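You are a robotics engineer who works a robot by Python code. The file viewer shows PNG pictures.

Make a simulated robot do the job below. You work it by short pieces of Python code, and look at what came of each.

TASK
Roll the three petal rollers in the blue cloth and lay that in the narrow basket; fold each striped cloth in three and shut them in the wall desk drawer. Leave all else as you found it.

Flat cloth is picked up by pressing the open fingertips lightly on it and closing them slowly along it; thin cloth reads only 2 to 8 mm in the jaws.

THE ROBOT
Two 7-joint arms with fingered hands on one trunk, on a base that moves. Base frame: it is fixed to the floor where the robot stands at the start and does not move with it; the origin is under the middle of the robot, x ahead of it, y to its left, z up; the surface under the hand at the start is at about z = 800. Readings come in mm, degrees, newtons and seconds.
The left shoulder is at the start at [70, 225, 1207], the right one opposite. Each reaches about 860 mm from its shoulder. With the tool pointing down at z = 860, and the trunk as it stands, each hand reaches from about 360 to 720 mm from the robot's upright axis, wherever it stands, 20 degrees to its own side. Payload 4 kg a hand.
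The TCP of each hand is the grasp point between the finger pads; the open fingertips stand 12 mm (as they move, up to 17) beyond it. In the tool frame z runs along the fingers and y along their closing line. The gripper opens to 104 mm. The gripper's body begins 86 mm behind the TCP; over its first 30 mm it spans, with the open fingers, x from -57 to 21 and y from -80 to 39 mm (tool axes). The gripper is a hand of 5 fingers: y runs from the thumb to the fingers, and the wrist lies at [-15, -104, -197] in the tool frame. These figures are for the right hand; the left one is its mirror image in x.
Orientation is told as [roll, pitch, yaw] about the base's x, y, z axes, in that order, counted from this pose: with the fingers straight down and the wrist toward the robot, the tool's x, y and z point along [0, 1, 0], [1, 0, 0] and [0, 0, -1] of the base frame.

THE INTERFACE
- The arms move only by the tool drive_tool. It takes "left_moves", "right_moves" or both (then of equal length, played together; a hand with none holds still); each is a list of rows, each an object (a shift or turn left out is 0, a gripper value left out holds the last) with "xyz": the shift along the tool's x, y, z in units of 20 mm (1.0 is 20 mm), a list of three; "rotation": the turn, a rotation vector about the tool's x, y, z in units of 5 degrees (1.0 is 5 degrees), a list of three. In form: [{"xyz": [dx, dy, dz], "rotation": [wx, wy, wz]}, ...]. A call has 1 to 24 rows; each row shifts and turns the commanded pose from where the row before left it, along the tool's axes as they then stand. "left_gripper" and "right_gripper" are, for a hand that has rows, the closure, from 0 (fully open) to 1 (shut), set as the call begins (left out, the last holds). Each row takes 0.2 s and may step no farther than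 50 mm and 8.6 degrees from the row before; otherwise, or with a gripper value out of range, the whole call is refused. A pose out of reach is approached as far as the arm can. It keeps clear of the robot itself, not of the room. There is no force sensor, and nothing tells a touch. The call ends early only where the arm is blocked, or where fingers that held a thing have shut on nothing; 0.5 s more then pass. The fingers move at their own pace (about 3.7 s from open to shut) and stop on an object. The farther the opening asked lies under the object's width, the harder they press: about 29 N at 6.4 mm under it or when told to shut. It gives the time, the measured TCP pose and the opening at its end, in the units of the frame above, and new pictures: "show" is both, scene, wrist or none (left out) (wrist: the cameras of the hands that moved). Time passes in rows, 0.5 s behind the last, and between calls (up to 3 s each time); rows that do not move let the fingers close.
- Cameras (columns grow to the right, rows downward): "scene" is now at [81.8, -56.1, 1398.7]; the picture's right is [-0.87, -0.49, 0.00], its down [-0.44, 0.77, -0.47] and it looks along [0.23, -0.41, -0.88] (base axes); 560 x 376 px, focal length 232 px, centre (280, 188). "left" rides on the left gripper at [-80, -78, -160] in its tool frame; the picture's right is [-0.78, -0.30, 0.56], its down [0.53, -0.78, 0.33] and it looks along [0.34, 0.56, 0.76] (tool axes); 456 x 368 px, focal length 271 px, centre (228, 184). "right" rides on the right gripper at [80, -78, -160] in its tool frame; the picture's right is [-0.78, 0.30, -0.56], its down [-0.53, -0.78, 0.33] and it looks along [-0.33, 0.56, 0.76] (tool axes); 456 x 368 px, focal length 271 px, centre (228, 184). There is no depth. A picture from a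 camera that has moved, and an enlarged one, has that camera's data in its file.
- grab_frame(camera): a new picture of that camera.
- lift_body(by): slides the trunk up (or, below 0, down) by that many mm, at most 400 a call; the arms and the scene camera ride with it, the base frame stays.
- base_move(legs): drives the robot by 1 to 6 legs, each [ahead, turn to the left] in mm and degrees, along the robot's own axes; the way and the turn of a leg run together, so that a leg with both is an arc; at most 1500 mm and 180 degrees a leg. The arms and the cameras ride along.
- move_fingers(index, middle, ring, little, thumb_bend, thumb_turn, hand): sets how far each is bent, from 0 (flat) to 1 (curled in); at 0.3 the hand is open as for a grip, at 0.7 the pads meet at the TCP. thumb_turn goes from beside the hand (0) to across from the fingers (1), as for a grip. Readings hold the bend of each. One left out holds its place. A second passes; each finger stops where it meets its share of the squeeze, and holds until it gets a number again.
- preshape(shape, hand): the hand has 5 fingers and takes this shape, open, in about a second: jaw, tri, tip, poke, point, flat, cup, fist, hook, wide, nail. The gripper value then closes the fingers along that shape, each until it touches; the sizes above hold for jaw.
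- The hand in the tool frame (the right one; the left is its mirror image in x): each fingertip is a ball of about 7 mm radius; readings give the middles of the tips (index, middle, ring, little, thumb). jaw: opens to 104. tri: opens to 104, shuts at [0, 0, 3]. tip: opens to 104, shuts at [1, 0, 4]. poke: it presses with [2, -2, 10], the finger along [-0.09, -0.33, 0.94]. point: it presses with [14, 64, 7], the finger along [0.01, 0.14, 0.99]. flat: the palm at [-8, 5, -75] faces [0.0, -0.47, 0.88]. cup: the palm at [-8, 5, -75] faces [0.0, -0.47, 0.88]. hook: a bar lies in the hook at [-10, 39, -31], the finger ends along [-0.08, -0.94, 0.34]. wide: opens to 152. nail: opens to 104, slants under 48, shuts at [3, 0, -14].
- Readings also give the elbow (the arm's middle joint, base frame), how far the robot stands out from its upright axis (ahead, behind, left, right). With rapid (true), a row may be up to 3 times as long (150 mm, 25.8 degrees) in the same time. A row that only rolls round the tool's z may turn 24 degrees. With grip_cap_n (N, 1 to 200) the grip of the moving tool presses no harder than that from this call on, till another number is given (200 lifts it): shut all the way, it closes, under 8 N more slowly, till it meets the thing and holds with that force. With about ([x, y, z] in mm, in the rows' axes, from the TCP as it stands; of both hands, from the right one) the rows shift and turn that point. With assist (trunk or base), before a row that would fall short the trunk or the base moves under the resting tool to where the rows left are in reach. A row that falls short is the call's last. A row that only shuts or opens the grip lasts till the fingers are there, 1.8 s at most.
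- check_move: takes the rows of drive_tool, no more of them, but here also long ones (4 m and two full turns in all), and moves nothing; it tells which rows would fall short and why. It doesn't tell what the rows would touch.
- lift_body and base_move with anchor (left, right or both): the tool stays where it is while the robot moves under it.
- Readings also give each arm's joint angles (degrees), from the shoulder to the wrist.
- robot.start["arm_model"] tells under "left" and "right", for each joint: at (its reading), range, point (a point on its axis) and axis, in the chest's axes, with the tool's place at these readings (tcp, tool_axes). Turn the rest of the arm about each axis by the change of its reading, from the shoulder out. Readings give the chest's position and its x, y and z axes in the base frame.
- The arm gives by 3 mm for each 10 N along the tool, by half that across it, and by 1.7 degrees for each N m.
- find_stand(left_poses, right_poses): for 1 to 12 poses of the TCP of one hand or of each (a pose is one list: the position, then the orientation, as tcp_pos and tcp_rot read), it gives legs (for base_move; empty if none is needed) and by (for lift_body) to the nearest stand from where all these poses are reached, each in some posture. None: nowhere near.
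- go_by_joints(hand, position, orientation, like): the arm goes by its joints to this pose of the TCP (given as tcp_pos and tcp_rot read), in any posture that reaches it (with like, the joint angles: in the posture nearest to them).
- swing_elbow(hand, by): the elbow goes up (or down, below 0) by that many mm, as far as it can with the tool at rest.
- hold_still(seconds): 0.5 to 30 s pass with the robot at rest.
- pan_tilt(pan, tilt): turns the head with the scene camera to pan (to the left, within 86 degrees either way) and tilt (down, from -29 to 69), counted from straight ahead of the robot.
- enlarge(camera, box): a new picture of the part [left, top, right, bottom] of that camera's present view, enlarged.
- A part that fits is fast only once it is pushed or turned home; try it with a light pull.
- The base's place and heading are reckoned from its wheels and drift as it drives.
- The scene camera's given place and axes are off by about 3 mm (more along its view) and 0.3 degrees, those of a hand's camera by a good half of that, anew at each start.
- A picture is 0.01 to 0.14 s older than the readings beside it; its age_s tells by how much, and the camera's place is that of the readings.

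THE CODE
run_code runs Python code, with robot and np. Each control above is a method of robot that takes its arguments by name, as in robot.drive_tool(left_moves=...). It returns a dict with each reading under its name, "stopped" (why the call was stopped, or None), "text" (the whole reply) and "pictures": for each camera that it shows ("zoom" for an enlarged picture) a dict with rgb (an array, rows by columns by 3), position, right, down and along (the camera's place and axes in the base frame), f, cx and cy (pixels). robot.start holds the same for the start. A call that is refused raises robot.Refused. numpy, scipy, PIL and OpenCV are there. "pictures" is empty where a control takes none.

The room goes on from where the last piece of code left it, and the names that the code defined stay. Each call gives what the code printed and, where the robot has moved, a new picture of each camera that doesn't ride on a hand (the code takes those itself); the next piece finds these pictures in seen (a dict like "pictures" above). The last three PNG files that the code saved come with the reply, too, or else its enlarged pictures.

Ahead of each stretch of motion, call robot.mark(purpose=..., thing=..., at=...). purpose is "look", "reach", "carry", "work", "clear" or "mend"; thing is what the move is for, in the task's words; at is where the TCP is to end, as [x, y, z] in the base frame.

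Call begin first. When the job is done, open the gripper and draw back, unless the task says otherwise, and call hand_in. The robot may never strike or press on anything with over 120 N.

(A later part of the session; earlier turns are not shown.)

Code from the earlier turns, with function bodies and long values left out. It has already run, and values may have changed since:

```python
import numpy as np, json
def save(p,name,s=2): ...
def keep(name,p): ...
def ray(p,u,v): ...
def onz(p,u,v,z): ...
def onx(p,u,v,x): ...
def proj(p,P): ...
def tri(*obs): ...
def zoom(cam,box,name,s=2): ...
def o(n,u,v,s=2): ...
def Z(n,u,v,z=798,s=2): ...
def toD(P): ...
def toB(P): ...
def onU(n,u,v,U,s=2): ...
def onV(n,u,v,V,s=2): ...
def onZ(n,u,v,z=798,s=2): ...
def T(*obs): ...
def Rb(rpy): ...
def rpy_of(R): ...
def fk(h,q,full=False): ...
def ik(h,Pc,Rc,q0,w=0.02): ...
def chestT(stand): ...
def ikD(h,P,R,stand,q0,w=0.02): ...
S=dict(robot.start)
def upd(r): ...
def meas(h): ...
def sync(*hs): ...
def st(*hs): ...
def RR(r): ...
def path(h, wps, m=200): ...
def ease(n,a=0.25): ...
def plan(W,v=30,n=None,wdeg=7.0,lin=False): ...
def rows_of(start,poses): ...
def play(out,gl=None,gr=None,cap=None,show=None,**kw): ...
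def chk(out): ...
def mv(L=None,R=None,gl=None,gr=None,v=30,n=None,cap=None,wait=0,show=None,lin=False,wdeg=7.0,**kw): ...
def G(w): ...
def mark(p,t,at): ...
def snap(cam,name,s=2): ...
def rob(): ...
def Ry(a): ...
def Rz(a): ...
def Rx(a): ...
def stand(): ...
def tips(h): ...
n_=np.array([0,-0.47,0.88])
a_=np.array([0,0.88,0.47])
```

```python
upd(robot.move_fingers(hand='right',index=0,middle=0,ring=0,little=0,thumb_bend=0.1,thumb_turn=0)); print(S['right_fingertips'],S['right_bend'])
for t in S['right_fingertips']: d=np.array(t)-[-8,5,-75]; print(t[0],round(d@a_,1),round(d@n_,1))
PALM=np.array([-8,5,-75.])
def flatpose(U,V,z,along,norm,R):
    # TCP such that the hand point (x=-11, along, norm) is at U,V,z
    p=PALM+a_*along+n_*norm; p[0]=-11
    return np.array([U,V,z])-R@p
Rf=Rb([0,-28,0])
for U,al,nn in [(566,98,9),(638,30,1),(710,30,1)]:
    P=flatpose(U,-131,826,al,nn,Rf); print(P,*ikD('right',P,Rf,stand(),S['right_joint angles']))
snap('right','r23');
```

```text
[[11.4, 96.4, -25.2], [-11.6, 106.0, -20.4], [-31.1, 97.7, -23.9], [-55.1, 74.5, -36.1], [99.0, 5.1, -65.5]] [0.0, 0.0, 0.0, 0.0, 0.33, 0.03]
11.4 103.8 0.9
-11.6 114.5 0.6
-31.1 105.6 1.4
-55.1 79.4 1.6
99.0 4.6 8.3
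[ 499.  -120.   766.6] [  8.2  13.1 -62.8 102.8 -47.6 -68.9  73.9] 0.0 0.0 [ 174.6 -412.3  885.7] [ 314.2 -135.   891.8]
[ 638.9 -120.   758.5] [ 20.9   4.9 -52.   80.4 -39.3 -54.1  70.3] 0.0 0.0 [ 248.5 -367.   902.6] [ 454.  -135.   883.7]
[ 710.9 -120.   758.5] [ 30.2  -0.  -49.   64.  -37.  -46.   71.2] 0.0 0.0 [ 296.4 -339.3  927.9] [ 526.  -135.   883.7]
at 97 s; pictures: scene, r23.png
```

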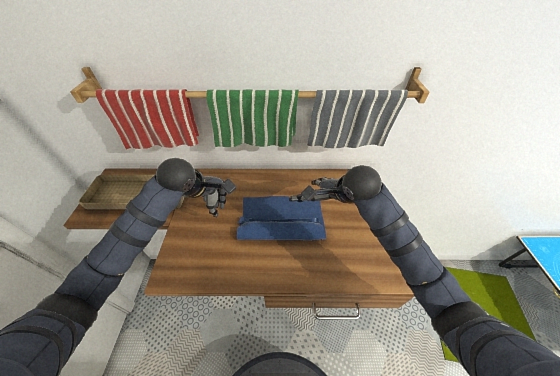

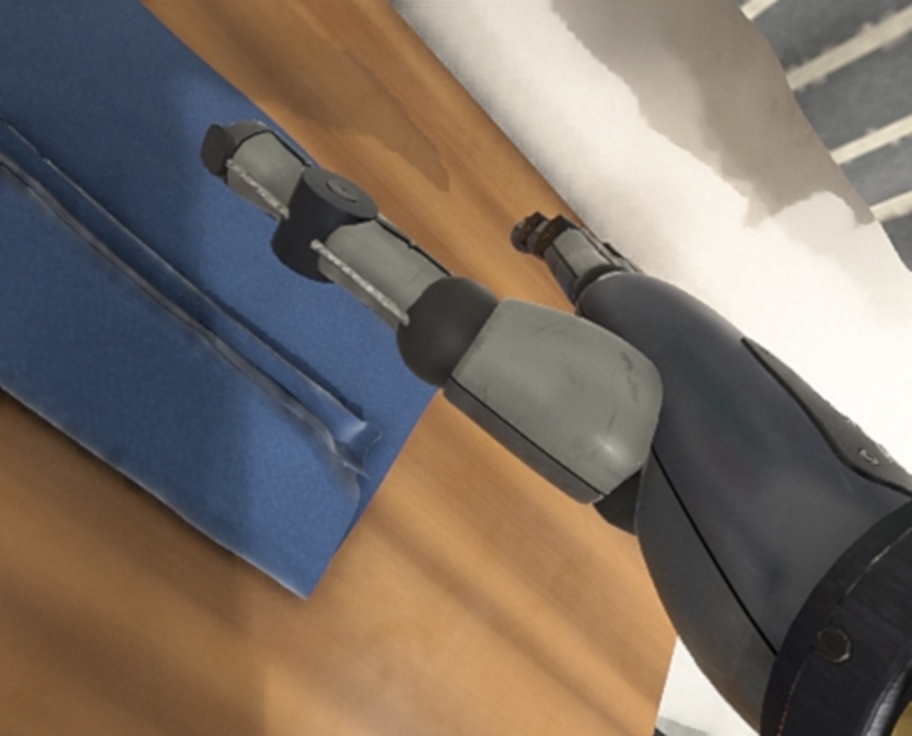

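```python
Rf=Rx(1.5)@Rb([0,-22,0])
def nrm(al): return 8-(104-al)*0.075
def FP(U,al,z,V=-131): return flatpose(U,V,z,al,nrm(al),Rf)
mark('reach','blue cloth roll',FP(565,100,824))
out=plan({'right':[(FP(585,100,872,-165),Rb([1,-16,2])),(FP(566,100,842),Rf),(FP(565,100,824),Rf)]},v=24)
c=chk(out); print(c['text'])
if 'would fall short' not in c['text']: play(out); st('right'); print(tips('right'),S['right_bend'])
snap('right','r24');snap('left','l24'); zoom('scene',[215,170,345,270],'z29',2);
```

```text
every row is in reach
right fingertips at the last pose, as now bent (base frame): [[475.0, -331.0, 831.0], [476.0, -356.0, 830.0], [460.0, -372.0, 830.0], [427.0, -382.0, 832.0], [419.0, -210.0, 836.0]]
right P [ 488.7 -119.4  771.6] rpy [  1.5 -22.1  -0.7] err [-1.3 -0.8  0.5] w 165.5 q [  2.   9. -55. 107. -42. -68.  63.] elb [ 144.4 -393.3  879. ]
t 100.1 stopped None chest [  48.3 -130.4 1205.9]
[[ 568.6 -109.7  831.5]
 [ 579.2 -132.7  830.1]
 [ 570.2 -152.2  829.7]
 [ 544.7 -176.1  831.9]
 [ 416.6  -13.9  839.7]] [0.0, 0.0, 0.0, 0.0, 0.03, 0.04]
at 100 s; pictures: scene, r24.png, l24.png, z29.png
```

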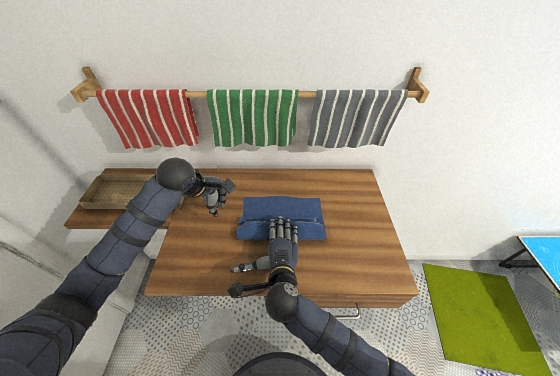

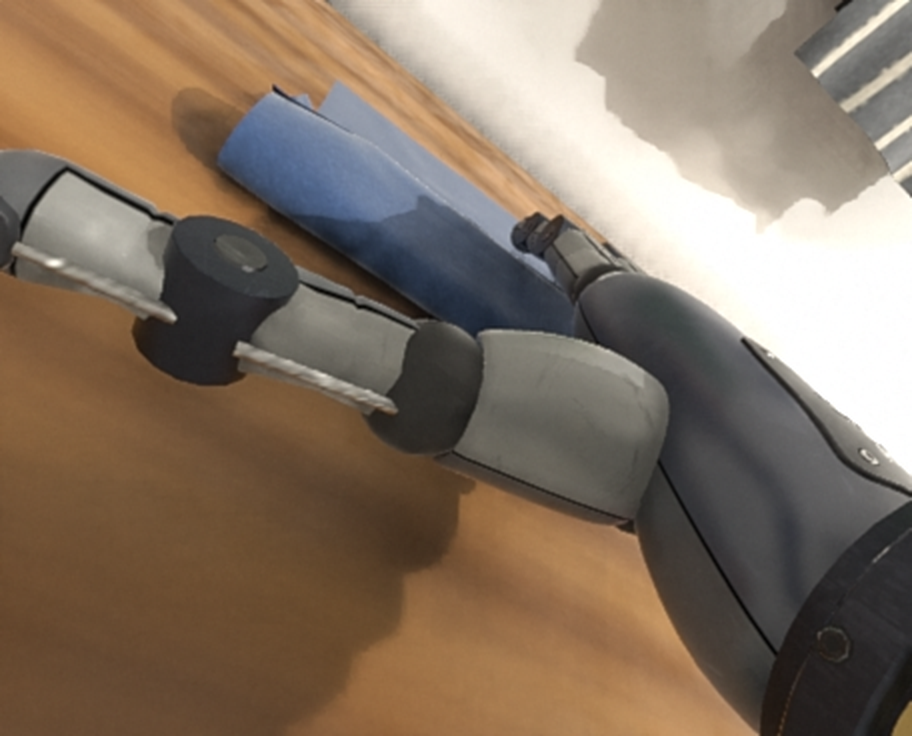

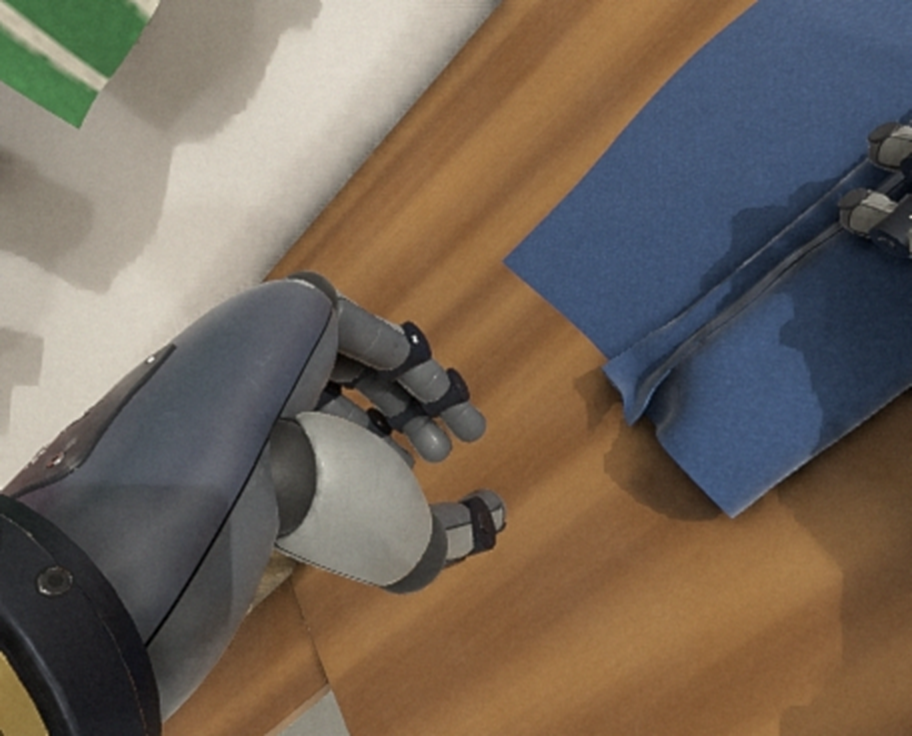

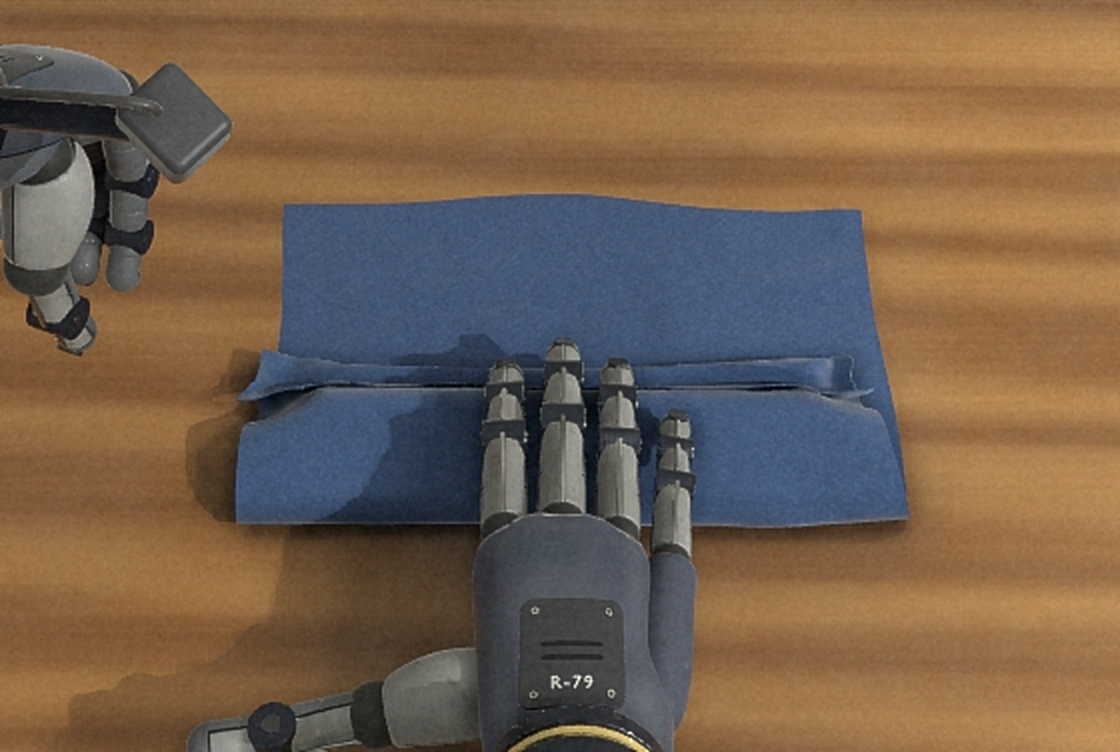

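```python
mark('work','blue cloth: roll the rollers in',FP(590,75,820))
mv(R=[(FP(565,100,820),Rf)],n=2); st('right'); print(tips('right'),S['right_bend'])
mv(R=[(FP(590,75,820.5),Rf)],v=9); st('right'); print(tips('right'),S['right_bend'])
snap('right','r25');snap('left','l25'); zoom('scene',[215,170,345,270],'z30',2);
```

```text
right P [ 489.4 -119.6  768.1] rpy [  1.5 -22.1  -0.7] err [-0.7 -1.   1. ] w 165.5 q [  2.   9. -55. 106. -43. -67.  64.] elb [ 144.4 -393.3  879. ]
t 100.7 stopped None chest [  48.4 -130.6 1205.9]
[[ 569.2 -109.8  828. ]
 [ 579.9 -132.8  826.6]
 [ 570.8 -152.3  826.2]
 [ 545.3 -176.2  828.4]
 [ 417.2  -14.1  836.2]] [0.0, 0.0, 0.0, 0.0, 0.03, 0.04]
right P [ 538.5 -120.1  763.3] rpy [  1.5 -22.   -0.7] err [-1.2 -1.6  0.2] w 165.8 q [  8.   7. -51.  99. -38. -63.  62.] elb [ 176.7 -382.2  882. ]
t 102.5 stopped None chest [  48.5 -130.6 1205.9]
[[ 618.4 -110.3  823. ]
 [ 629.1 -133.3  821.6]
 [ 620.  -152.8  821.3]
 [ 595.4 -175.9  823.6]
 [ 466.5  -14.5  831.5]] [0.0, 0.0, 0.0, 0.0, 0.02, 0.04]
at 103 s; pictures: scene, r25.png, l25.png, z30.png
```

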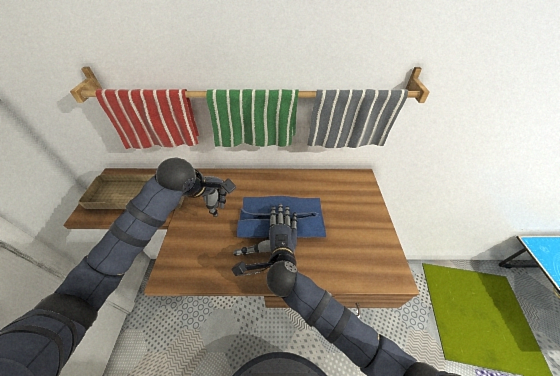

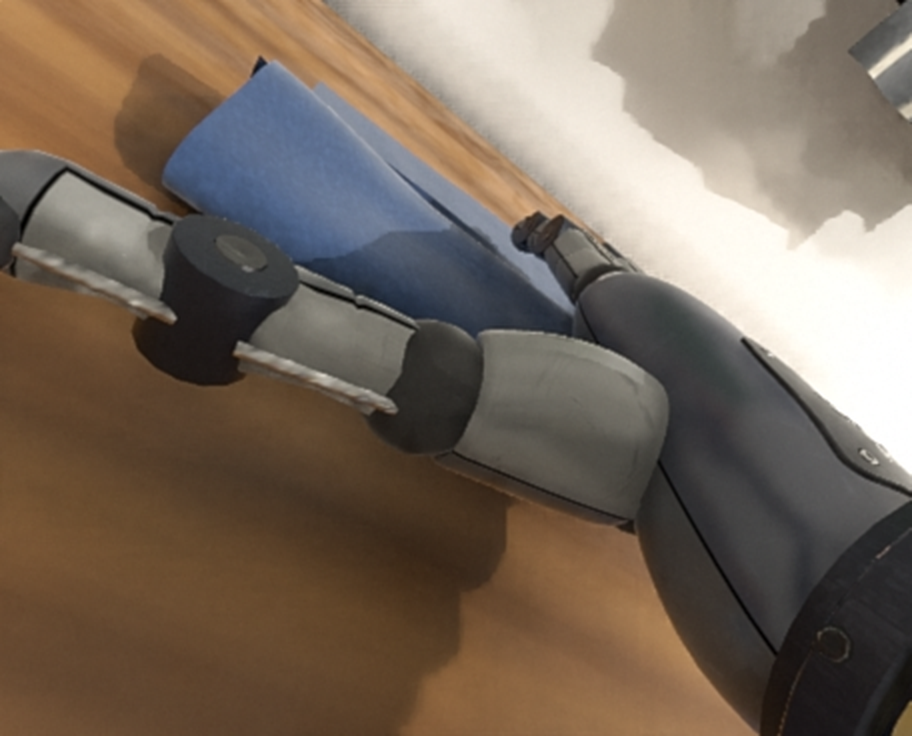

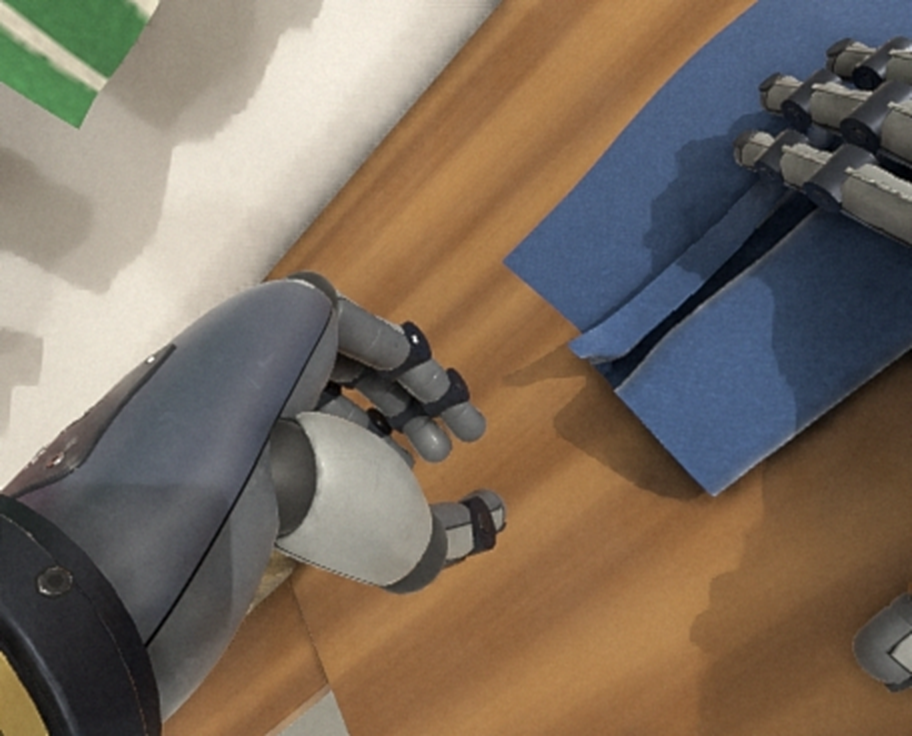

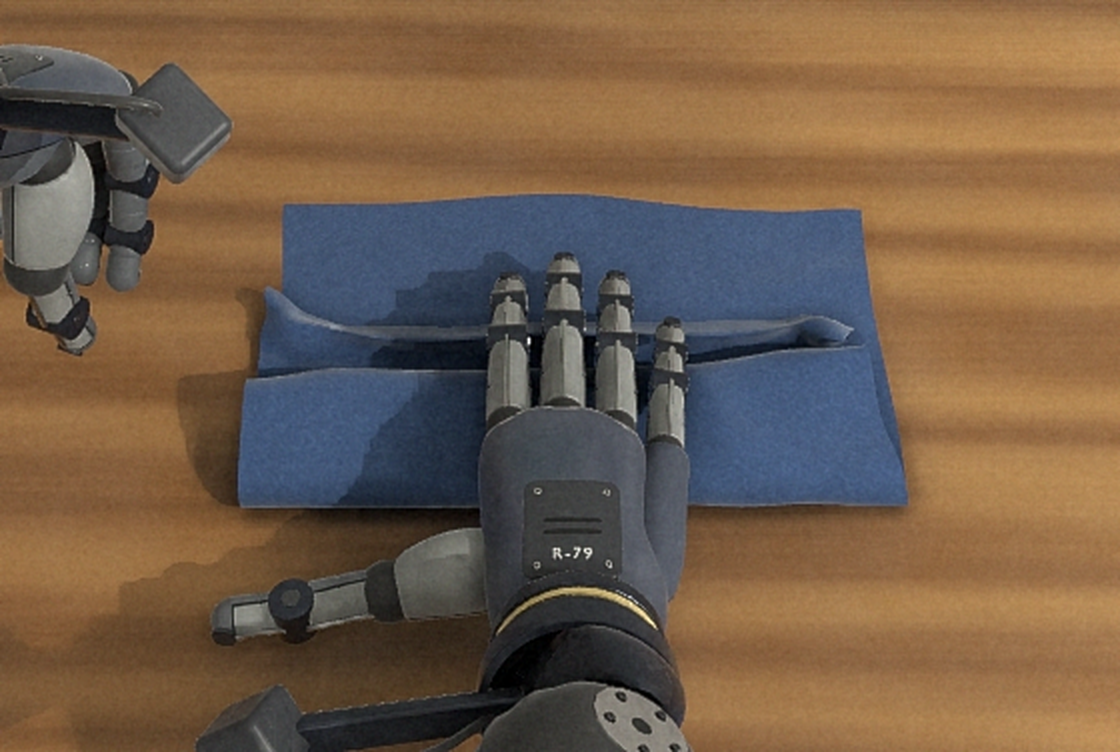

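```python
print('idx tip',T(o('z30',511,283),o('l25',748,150)))
print('idx DIP',T(o('z30',510,300),o('l25',783,152)))
print('idx PIP',T(o('z30',510,334),o('l25',838,176)))
print('pack front left corner',T(o('z30',247,379),o('l25',616,391),o('r25',268,62)))
print('pack rear left corner',T(o('z30',240,504),o('l25',713,496),o('r25',163,180)))
print('hem tip',T(o('z30',268,288),o('l25',568,343)))
zoom('left',[300,40,456,180],'z31',2);zoom('right',[60,10,300,190],'z32',2);
```

```text
idx tip (array([ 626.4, -107.1,  819.1]), [2.0, 2.1])
idx DIP (array([ 608.7, -107.6,  831.8]), [1.2, 1.3])
idx PIP (array([ 585.8, -107.8,  839.2]), [2.0, 2.4])
pack front left corner (array([579. ,  -3.7, 826.2]), [5.4, 3.8, 3.6])
pack rear left corner (array([531.8,  -3.8, 803.9]), [2.8, 1.3, 6.4])
hem tip (array([605.6,  -6.4, 843. ]), [4.2, 4.3])
at 104 s; pictures: z31.png, z32.png
```

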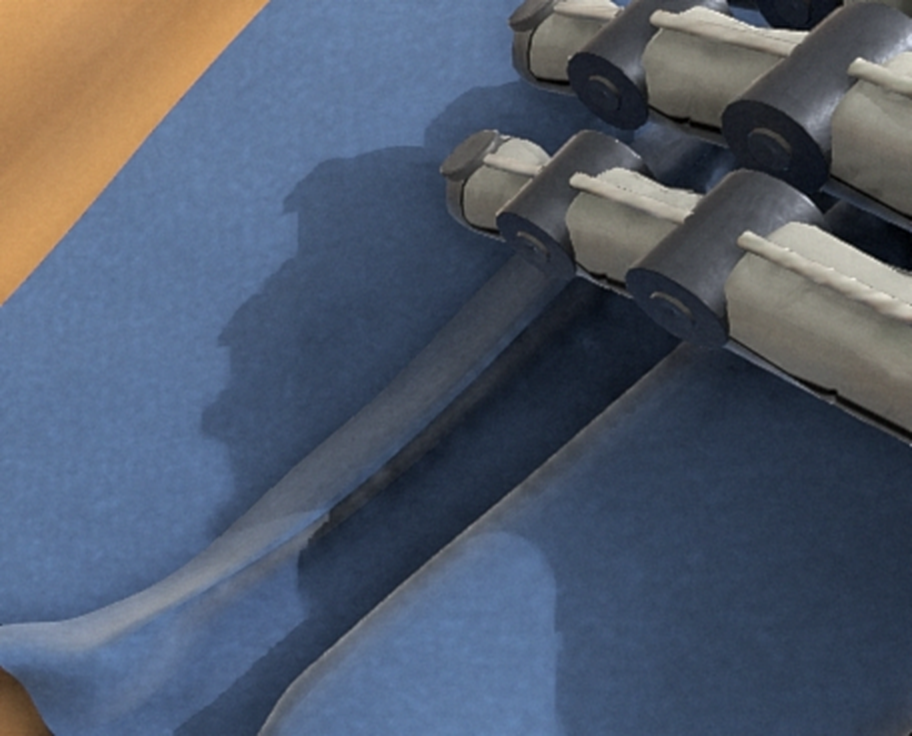

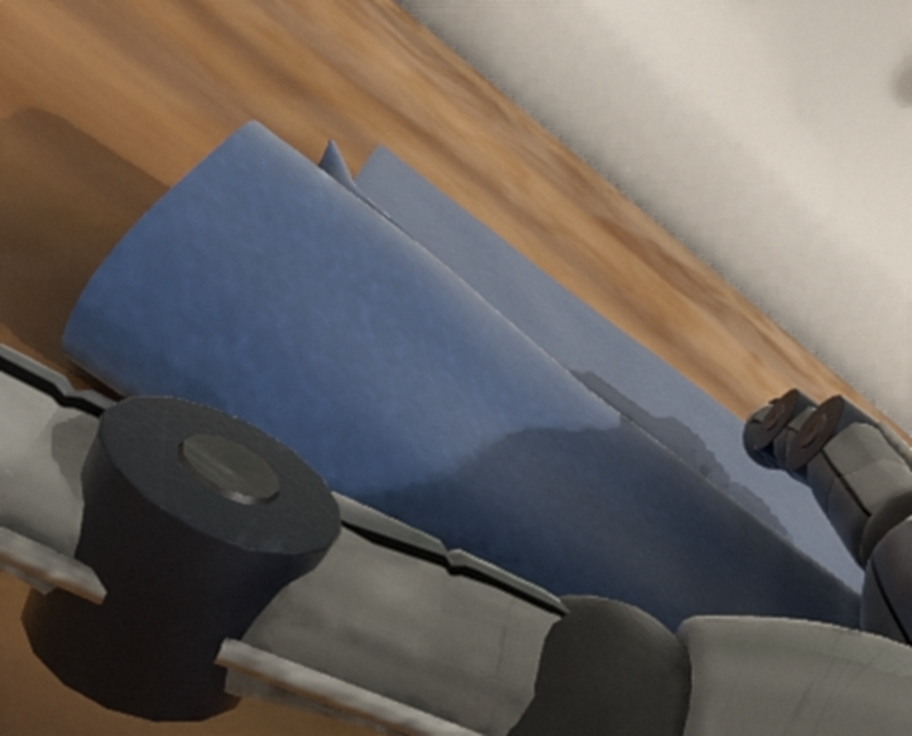

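```python
for t in S['right_fingertips']: d=np.array(t)-[-8,5,-75]; print(t[0],round(d@a_,1),round(d@n_,1))
def nrm(al): return 8-(104-al)*0.15
Rf=Rx(1.5)@Rb([0,-27,0])
mark('work','blue cloth: roll the rollers in',FP(612,60,821))
mv(R=[(FP(604,104,836),Rx(1.5)@Rb([0,-24,0])),(FP(576,100,834),Rf),(FP(571,98,820.5),Rf)],v=14); st('right'); print(tips('right'),S['right_bend'])
snap('right','r26');snap('left','l26'); zoom('scene',[215,170,345,270],'z33',2);
```

```text
11.4 103.8 0.9
-11.6 114.5 0.6
-31.1 105.6 1.4
-54.2 80.9 1.1
107.0 -47.8 10.9
right P [ 502.1 -119.2  761.8] rpy [  1.7 -26.9  -0.7] err [-0.9 -0.8  1.1] w 165.8 q [  2.  10. -55. 102. -49. -62.  69.] elb [ 143.9 -394.6  879. ]
t 105.4 stopped None chest [  48.4 -130.5 1206.2]
[[ 576.6 -109.5  828.2]
 [ 587.4 -132.4  827.6]
 [ 578.4 -151.9  826.5]
 [ 553.7 -175.1  826.7]
 [ 424.4  -13.9  823.8]] [0.0, 0.0, 0.0, 0.0, 0.03, 0.04]
at 106 s; pictures: scene, r26.png, l26.png, z33.png
```

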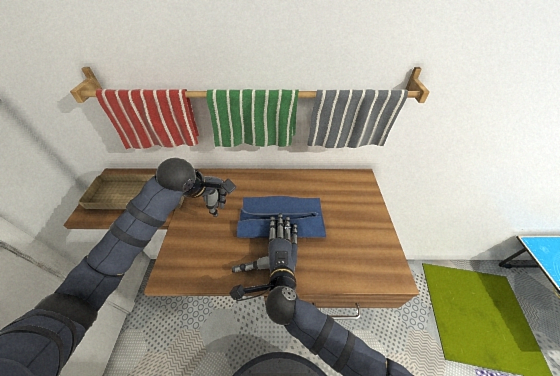

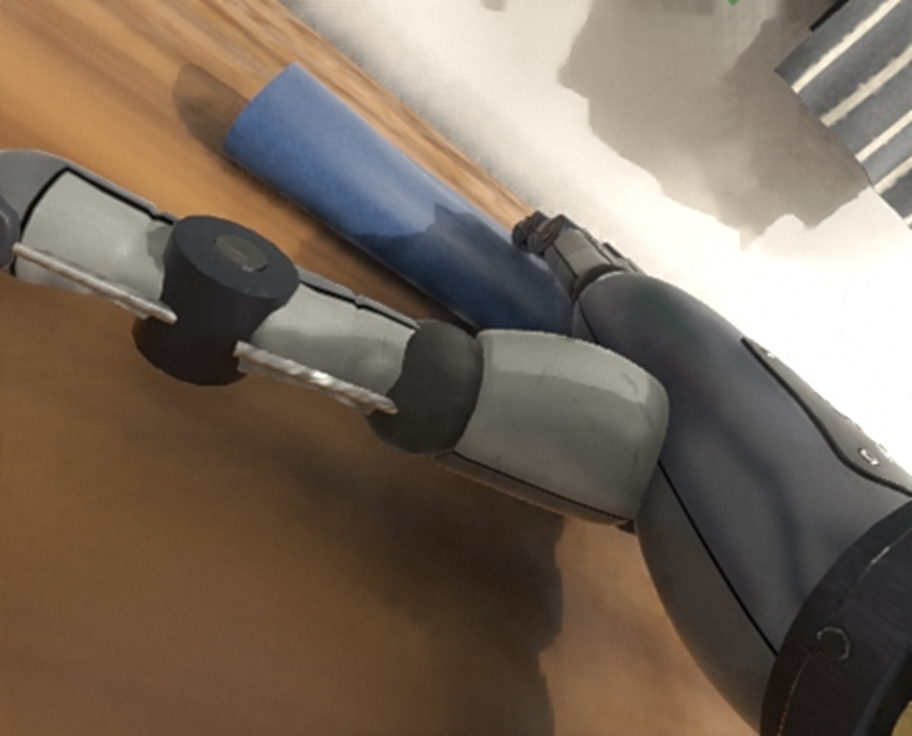

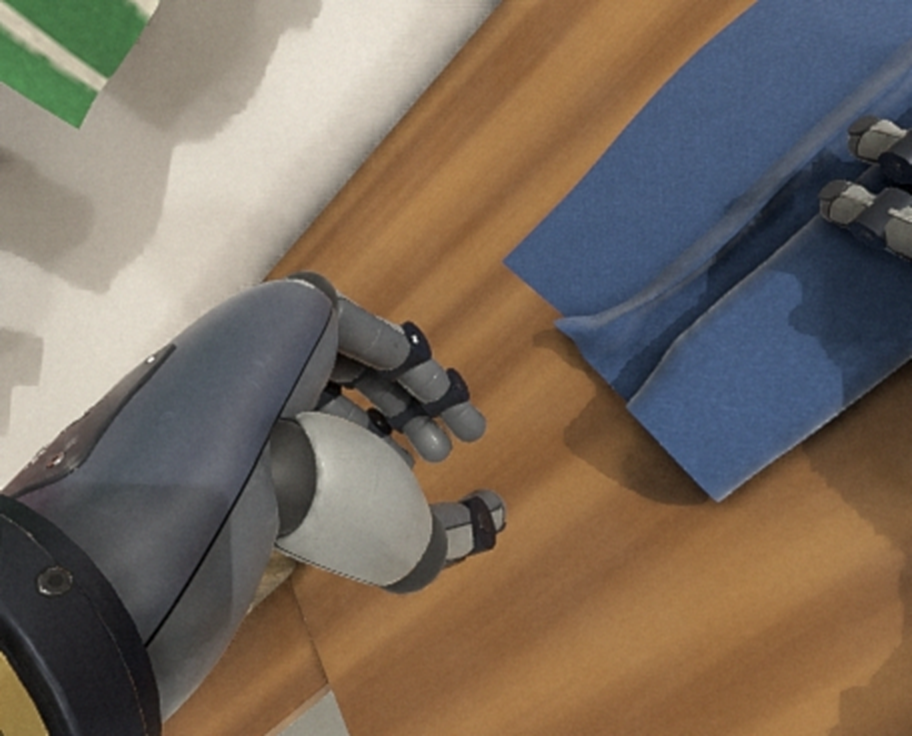

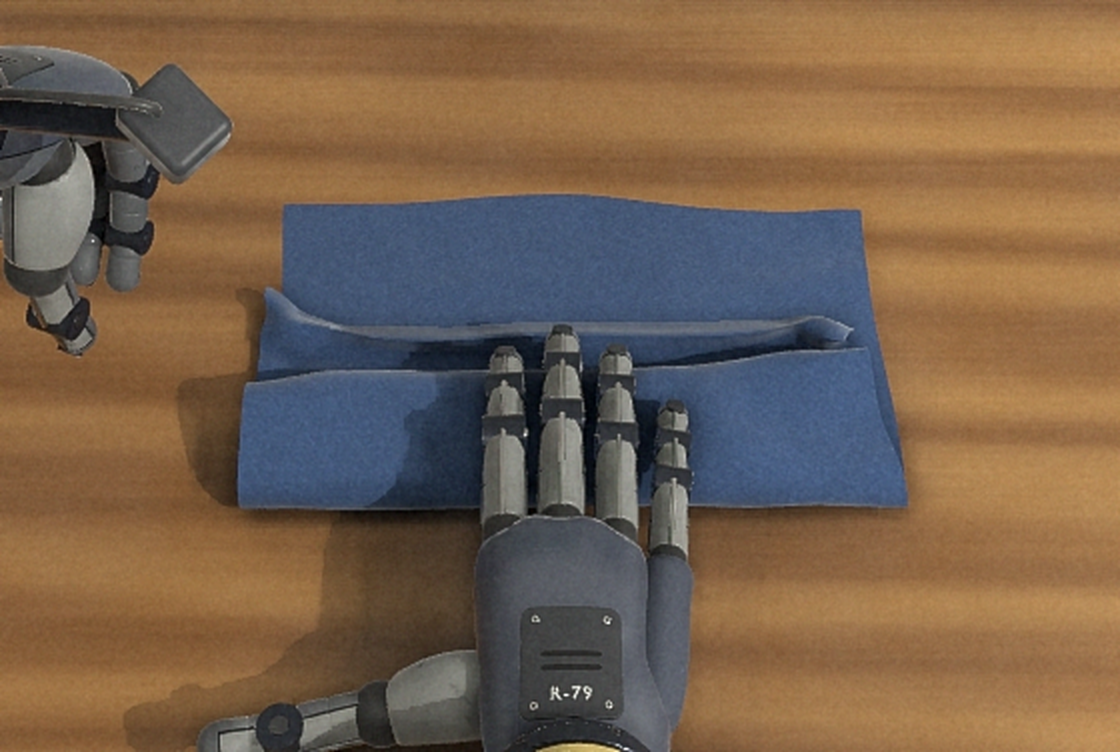

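```python
zoom('left',[265,90,385,215],'z34',2);zoom('scene',[232,200,282,240],'z35',2);zoom('scene',[285,200,335,240],'z36',2);
print(T(o('z33',268,288),o('l26',555,322)))
```

```text
(array([631.4,  -2.7, 810.9]), [0.0, 0.1])
at 109 s; pictures: z34.png, z35.png, z36.png
```

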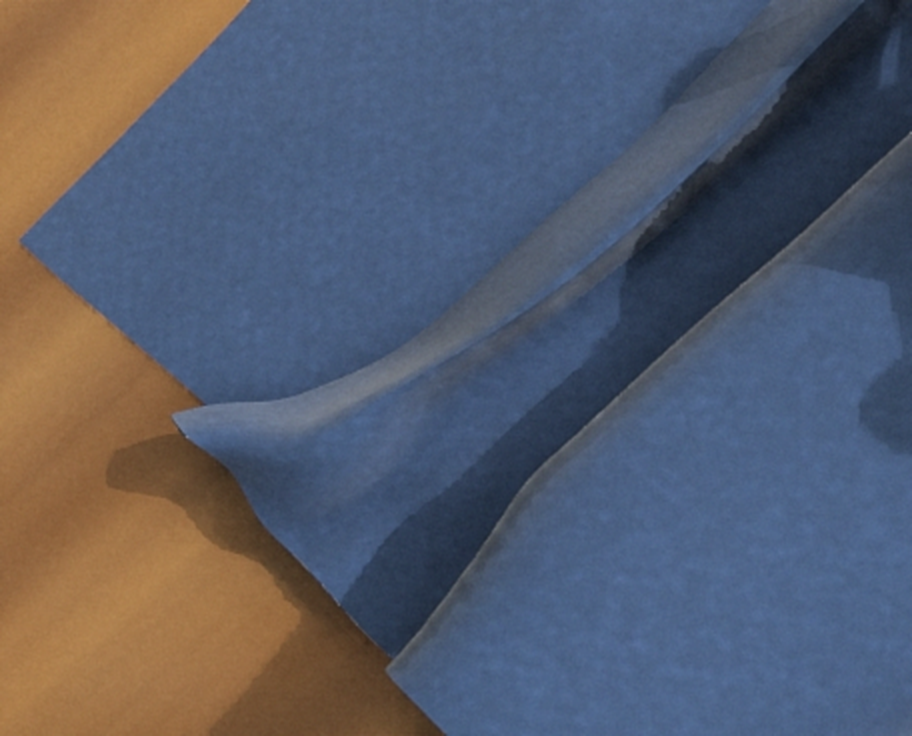

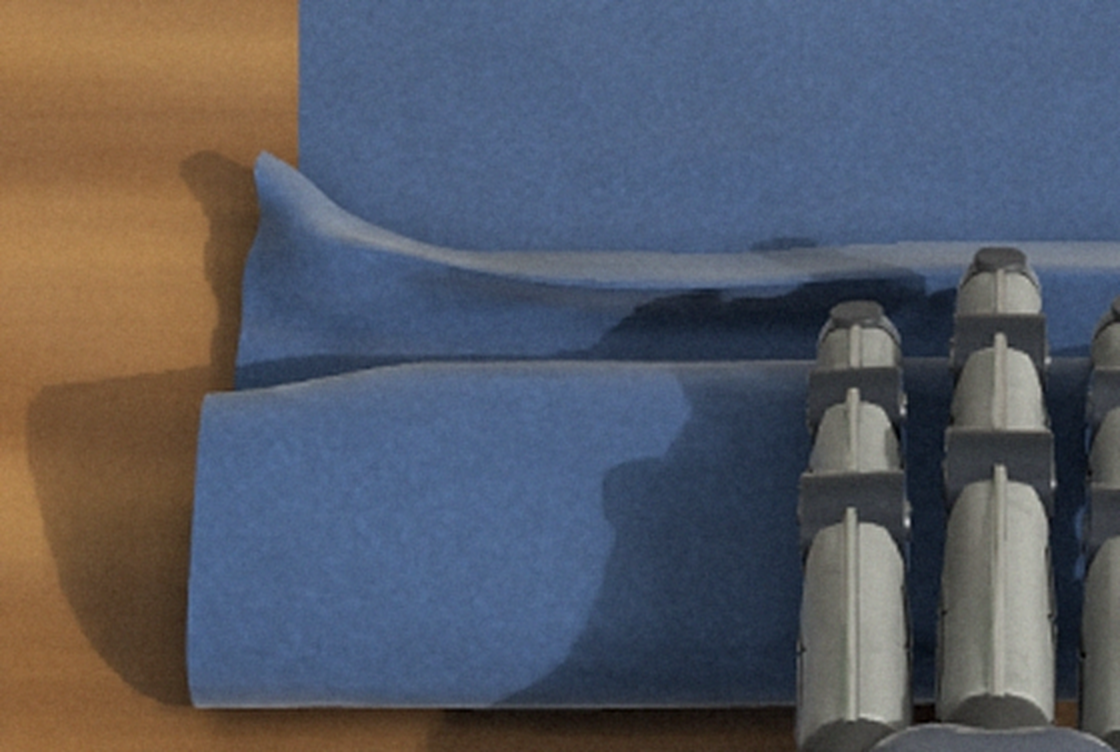

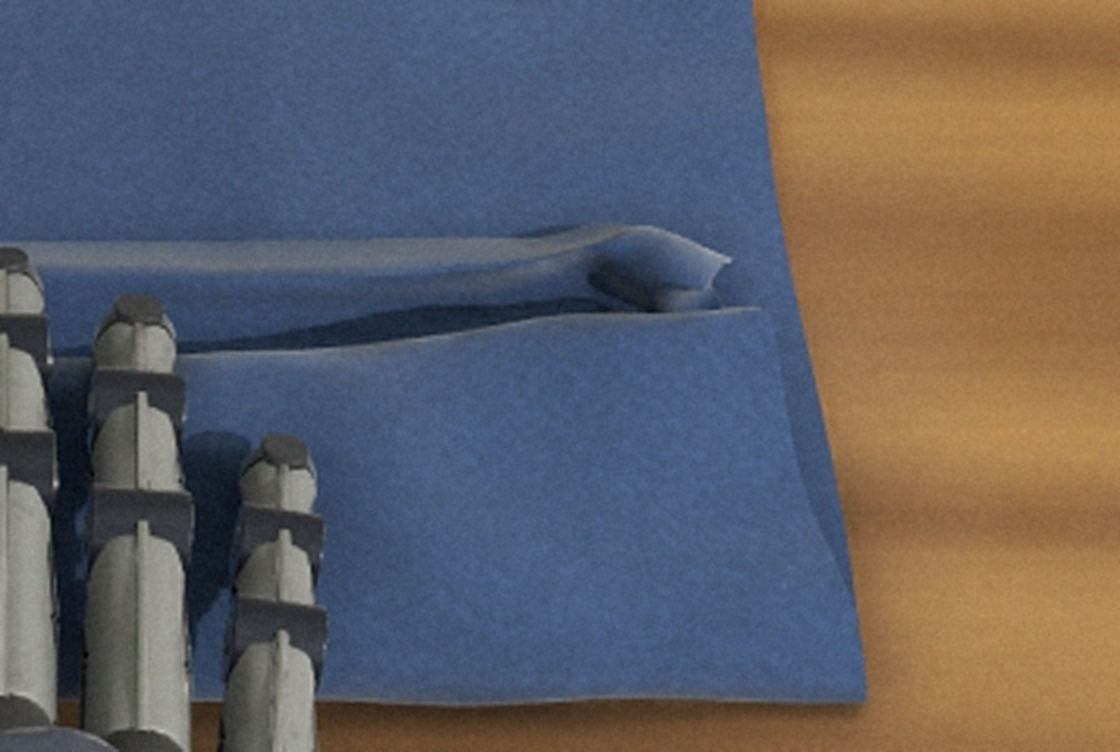

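```python
Rf=Rx(2)@Rb([0,-27,0])
mark('mend','blue cloth: take up the excess flap',FP(528,108,819,-125))
mv(R=[(FP(574,95,834,-129),Rf),(FP(574,66,834,-125),Rf),(FP(573,63,818.5,-125),Rf)],v=14); st('right'); print(tips('right'),S['right_bend'])
snap('left','l27'); zoom('scene',[215,170,345,270],'z37',2);
```

```text
right P [ 538.9 -112.7  755.6] rpy [  1.9 -27.3  -0.8] err [-0.8 -1.   2.7] w 165.8 q [  7.   7. -54.  96. -47. -59.  70.] elb [ 170.9 -381.5  881. ]
t 111.2 stopped None chest [  48.1 -130.6 1206.8]
[[ 613.  -103.2  822.5]
 [ 623.8 -126.2  822. ]
 [ 614.8 -145.7  820.7]
 [ 590.4 -169.   823. ]
 [ 460.8   -7.6  817.4]] [0.0, 0.0, 0.0, 0.0, 0.03, 0.04]
at 112 s; pictures: scene, l27.png, z37.png
```

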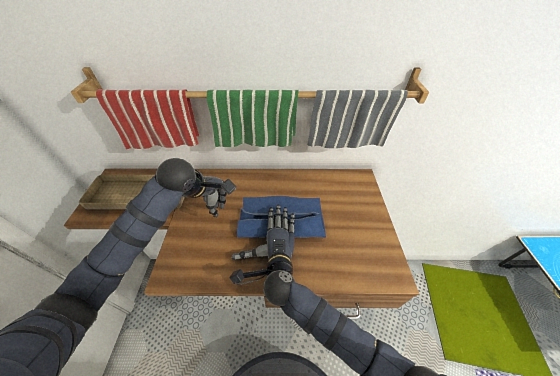

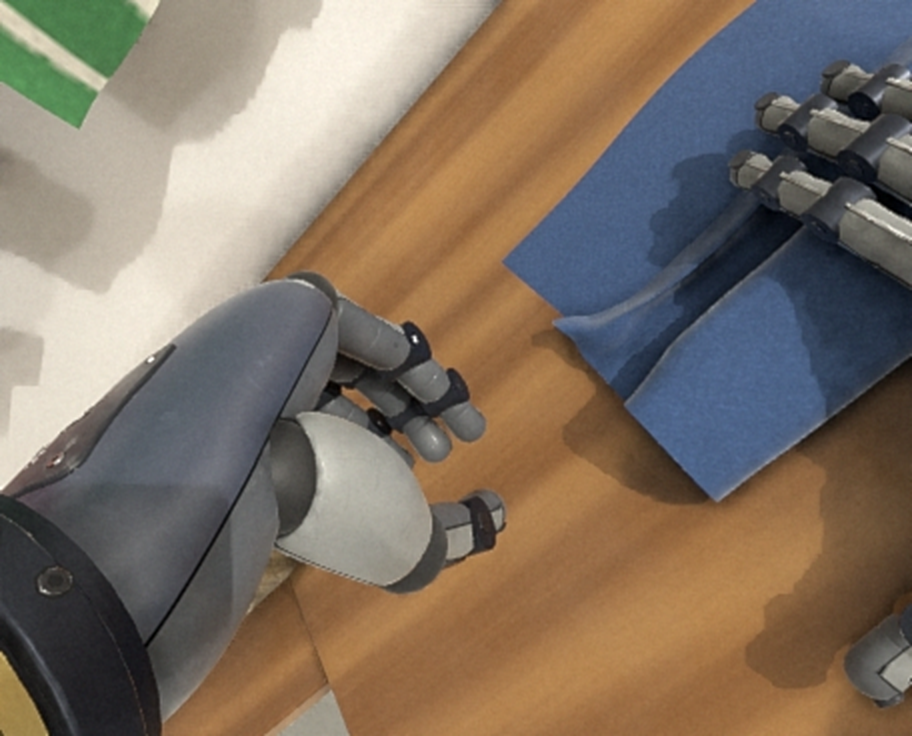

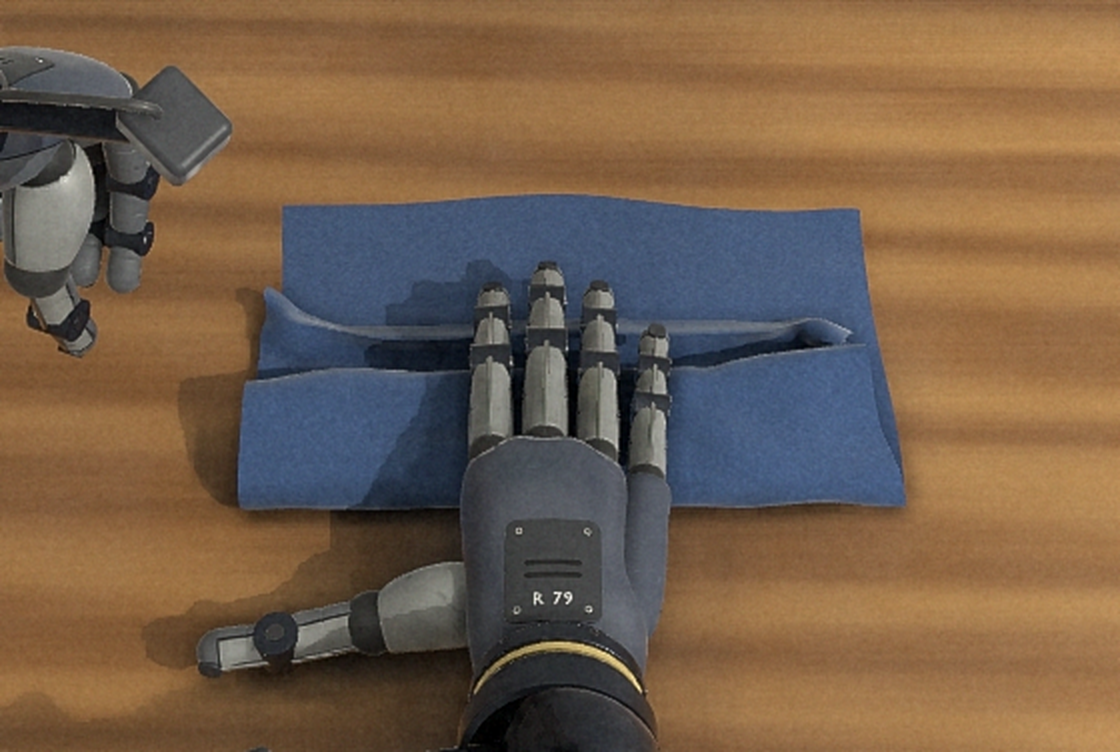

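```python
mv(R=[(FP(541,95,818,-125),Rf)],v=10); st('right'); print(tips('right'),S['right_bend'])
snap('left','l28'); snap('right','r28'); zoom('scene',[215,170,345,270],'z38',2);
```

```text
STOPPED stopped in row 7 (right hand): the arm was blocked; the commanded pose is now the measured one
clock: 116.8
left_tcp_pos: [550.2, -190.3, 872.9]
left_tcp_rot: [0.1, 7.8, -34.2]
left_width: 19.2
left_shape: jaw
left_bend: [0.63, 0.63, 0.63, 0.63, 0.63, 1.0]
left_fingertips: [[-5.9, 15.5, 4.3], [11.6, 17.4, 4.1], [28.1, 17.1, -0.1], [42.0, 18.1, -12.1], [0.3, -16.6, 2.9]]
left_joint angles: [29.6, 29.2, -30.3, 108.0, 29.4, -89.9, 25.8]
left_elbow: [354.0, 113.0, 961.0]
right_tcp_pos: [406.0, -302.7, 762.5]
right_tcp_rot: [2.0, -28.2, -24.9]
right_width: 165.8
right_shape: fingers
right_bend: [0.0, 0.0, 0.0, 0.0, 0.03, 0.04]
right_fingertips: [[11.2, 95.5, -26.0], [-11.6, 106.0, -20.4], [-
right P [ 494.  -111.4  762.5] rpy [  2.  -28.2  -0.9] err [0. 0. 0.] w 165.8 q [  1.   9. -56. 102. -52. -62.  71.] elb [ 136.1 -389.3  878. ]
t 116.8 stopped stopped in row 7 (right hand): the arm was blocked; the commanded pose is now the measured one chest [  48.4 -130.4 1206.7]
[[ 565.9 -102.2  830.9]
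 [ 577.8 -125.   830.2]
 [ 568.8 -144.5  828.8]
 [ 544.3 -167.8  830.7]
 [ 415.    -6.3  823.2]] [0.0, 0.0, 0.0, 0.0, 0.03, 0.04]
at 117 s; pictures: scene, l28.png, r28.png, z38.png
```

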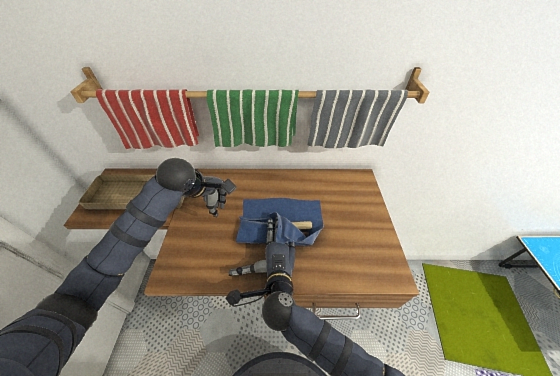

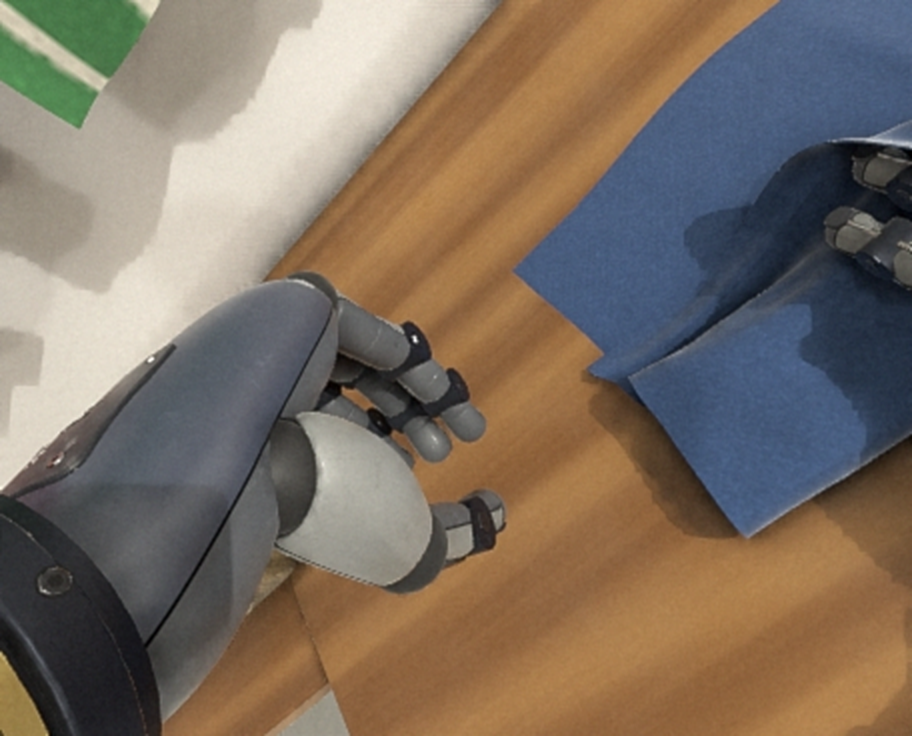

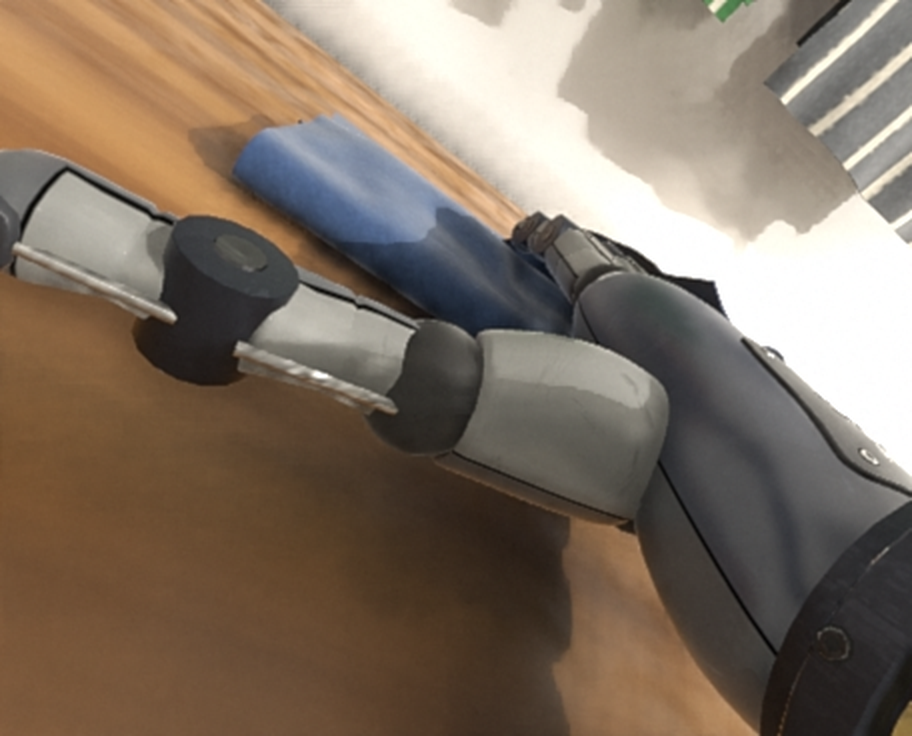

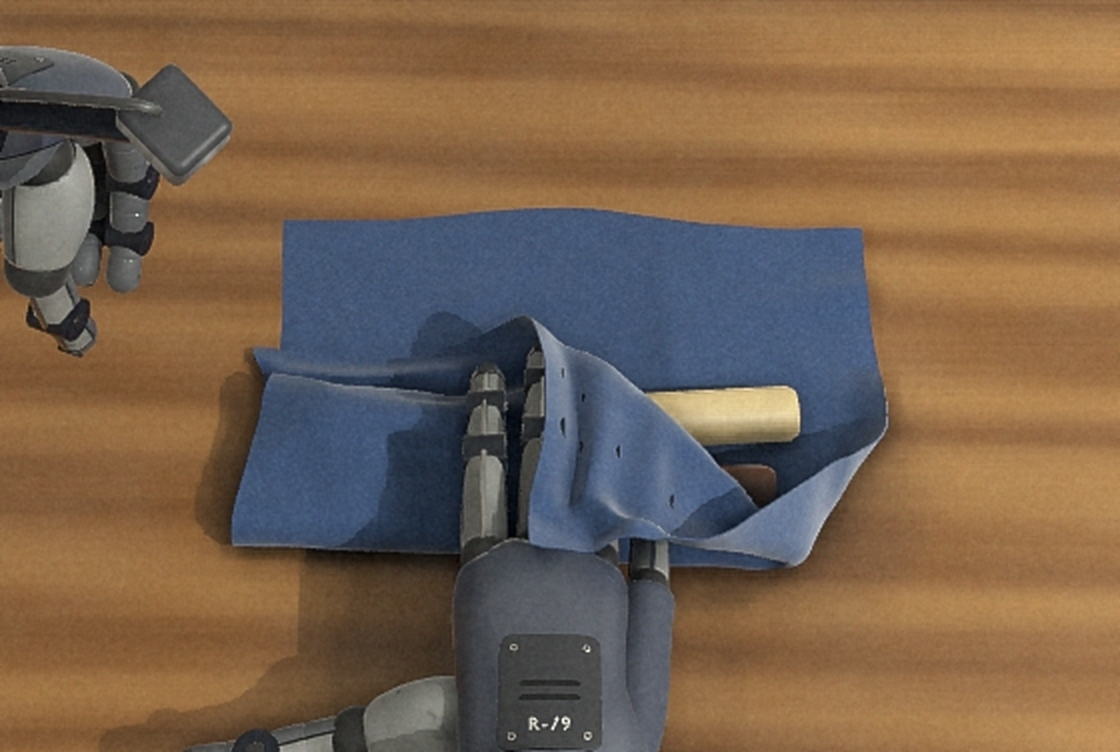

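```python
zoom('scene',[262,205,332,255],'z39',2);zoom('left',[300,30,456,280],'z40',2);zoom('right',[100,40,400,240],'z41',2); print(S['text'][-900:])
```

```text
30.3, 108.0, 29.4, -89.9, 25.8]
left_elbow: [354.0, 113.0, 961.0]
right_tcp_pos: [406.0, -302.7, 762.5]
right_tcp_rot: [2.0, -28.2, -24.9]
right_width: 165.8
right_shape: fingers
right_bend: [0.0, 0.0, 0.0, 0.0, 0.03, 0.04]
right_fingertips: [[11.2, 95.5, -26.0], [-11.6, 106.0, -20.4], [-31.1, 97.7, -23.9], [-54.3, 77.3, -37.8], [107.0, -42.4, -87.9]]
right_joint angles: [1.1, 8.7, -55.7, 101.8, -52.5, -62.0, 70.9]
right_elbow: [-34.0, -411.0, 878.0]
right joints allow a turn about the tool's z of: [30.0, -240.0]
trunk travel left (down, up): [-702.0, 238.0]
robot x, y, heading: [-10.6, -137.3, -23.8]
stands out: [590.0, 270.0, 450.0, 320.0]
chest position: [-8.8, -138.8, 1206.7]
chest axes: [[0.9148, -0.404, -0.0001], [0.404, 0.9148, -0.0002], [0.0001, 0.0002, 1.0]]
head pan, tilt: [0.0, 48.1]
stopped in row 7 (right hand): the arm was blocked; the commanded pose is now the measured one
at 117 s; pictures: z39.png, z40.png, z41.png
```

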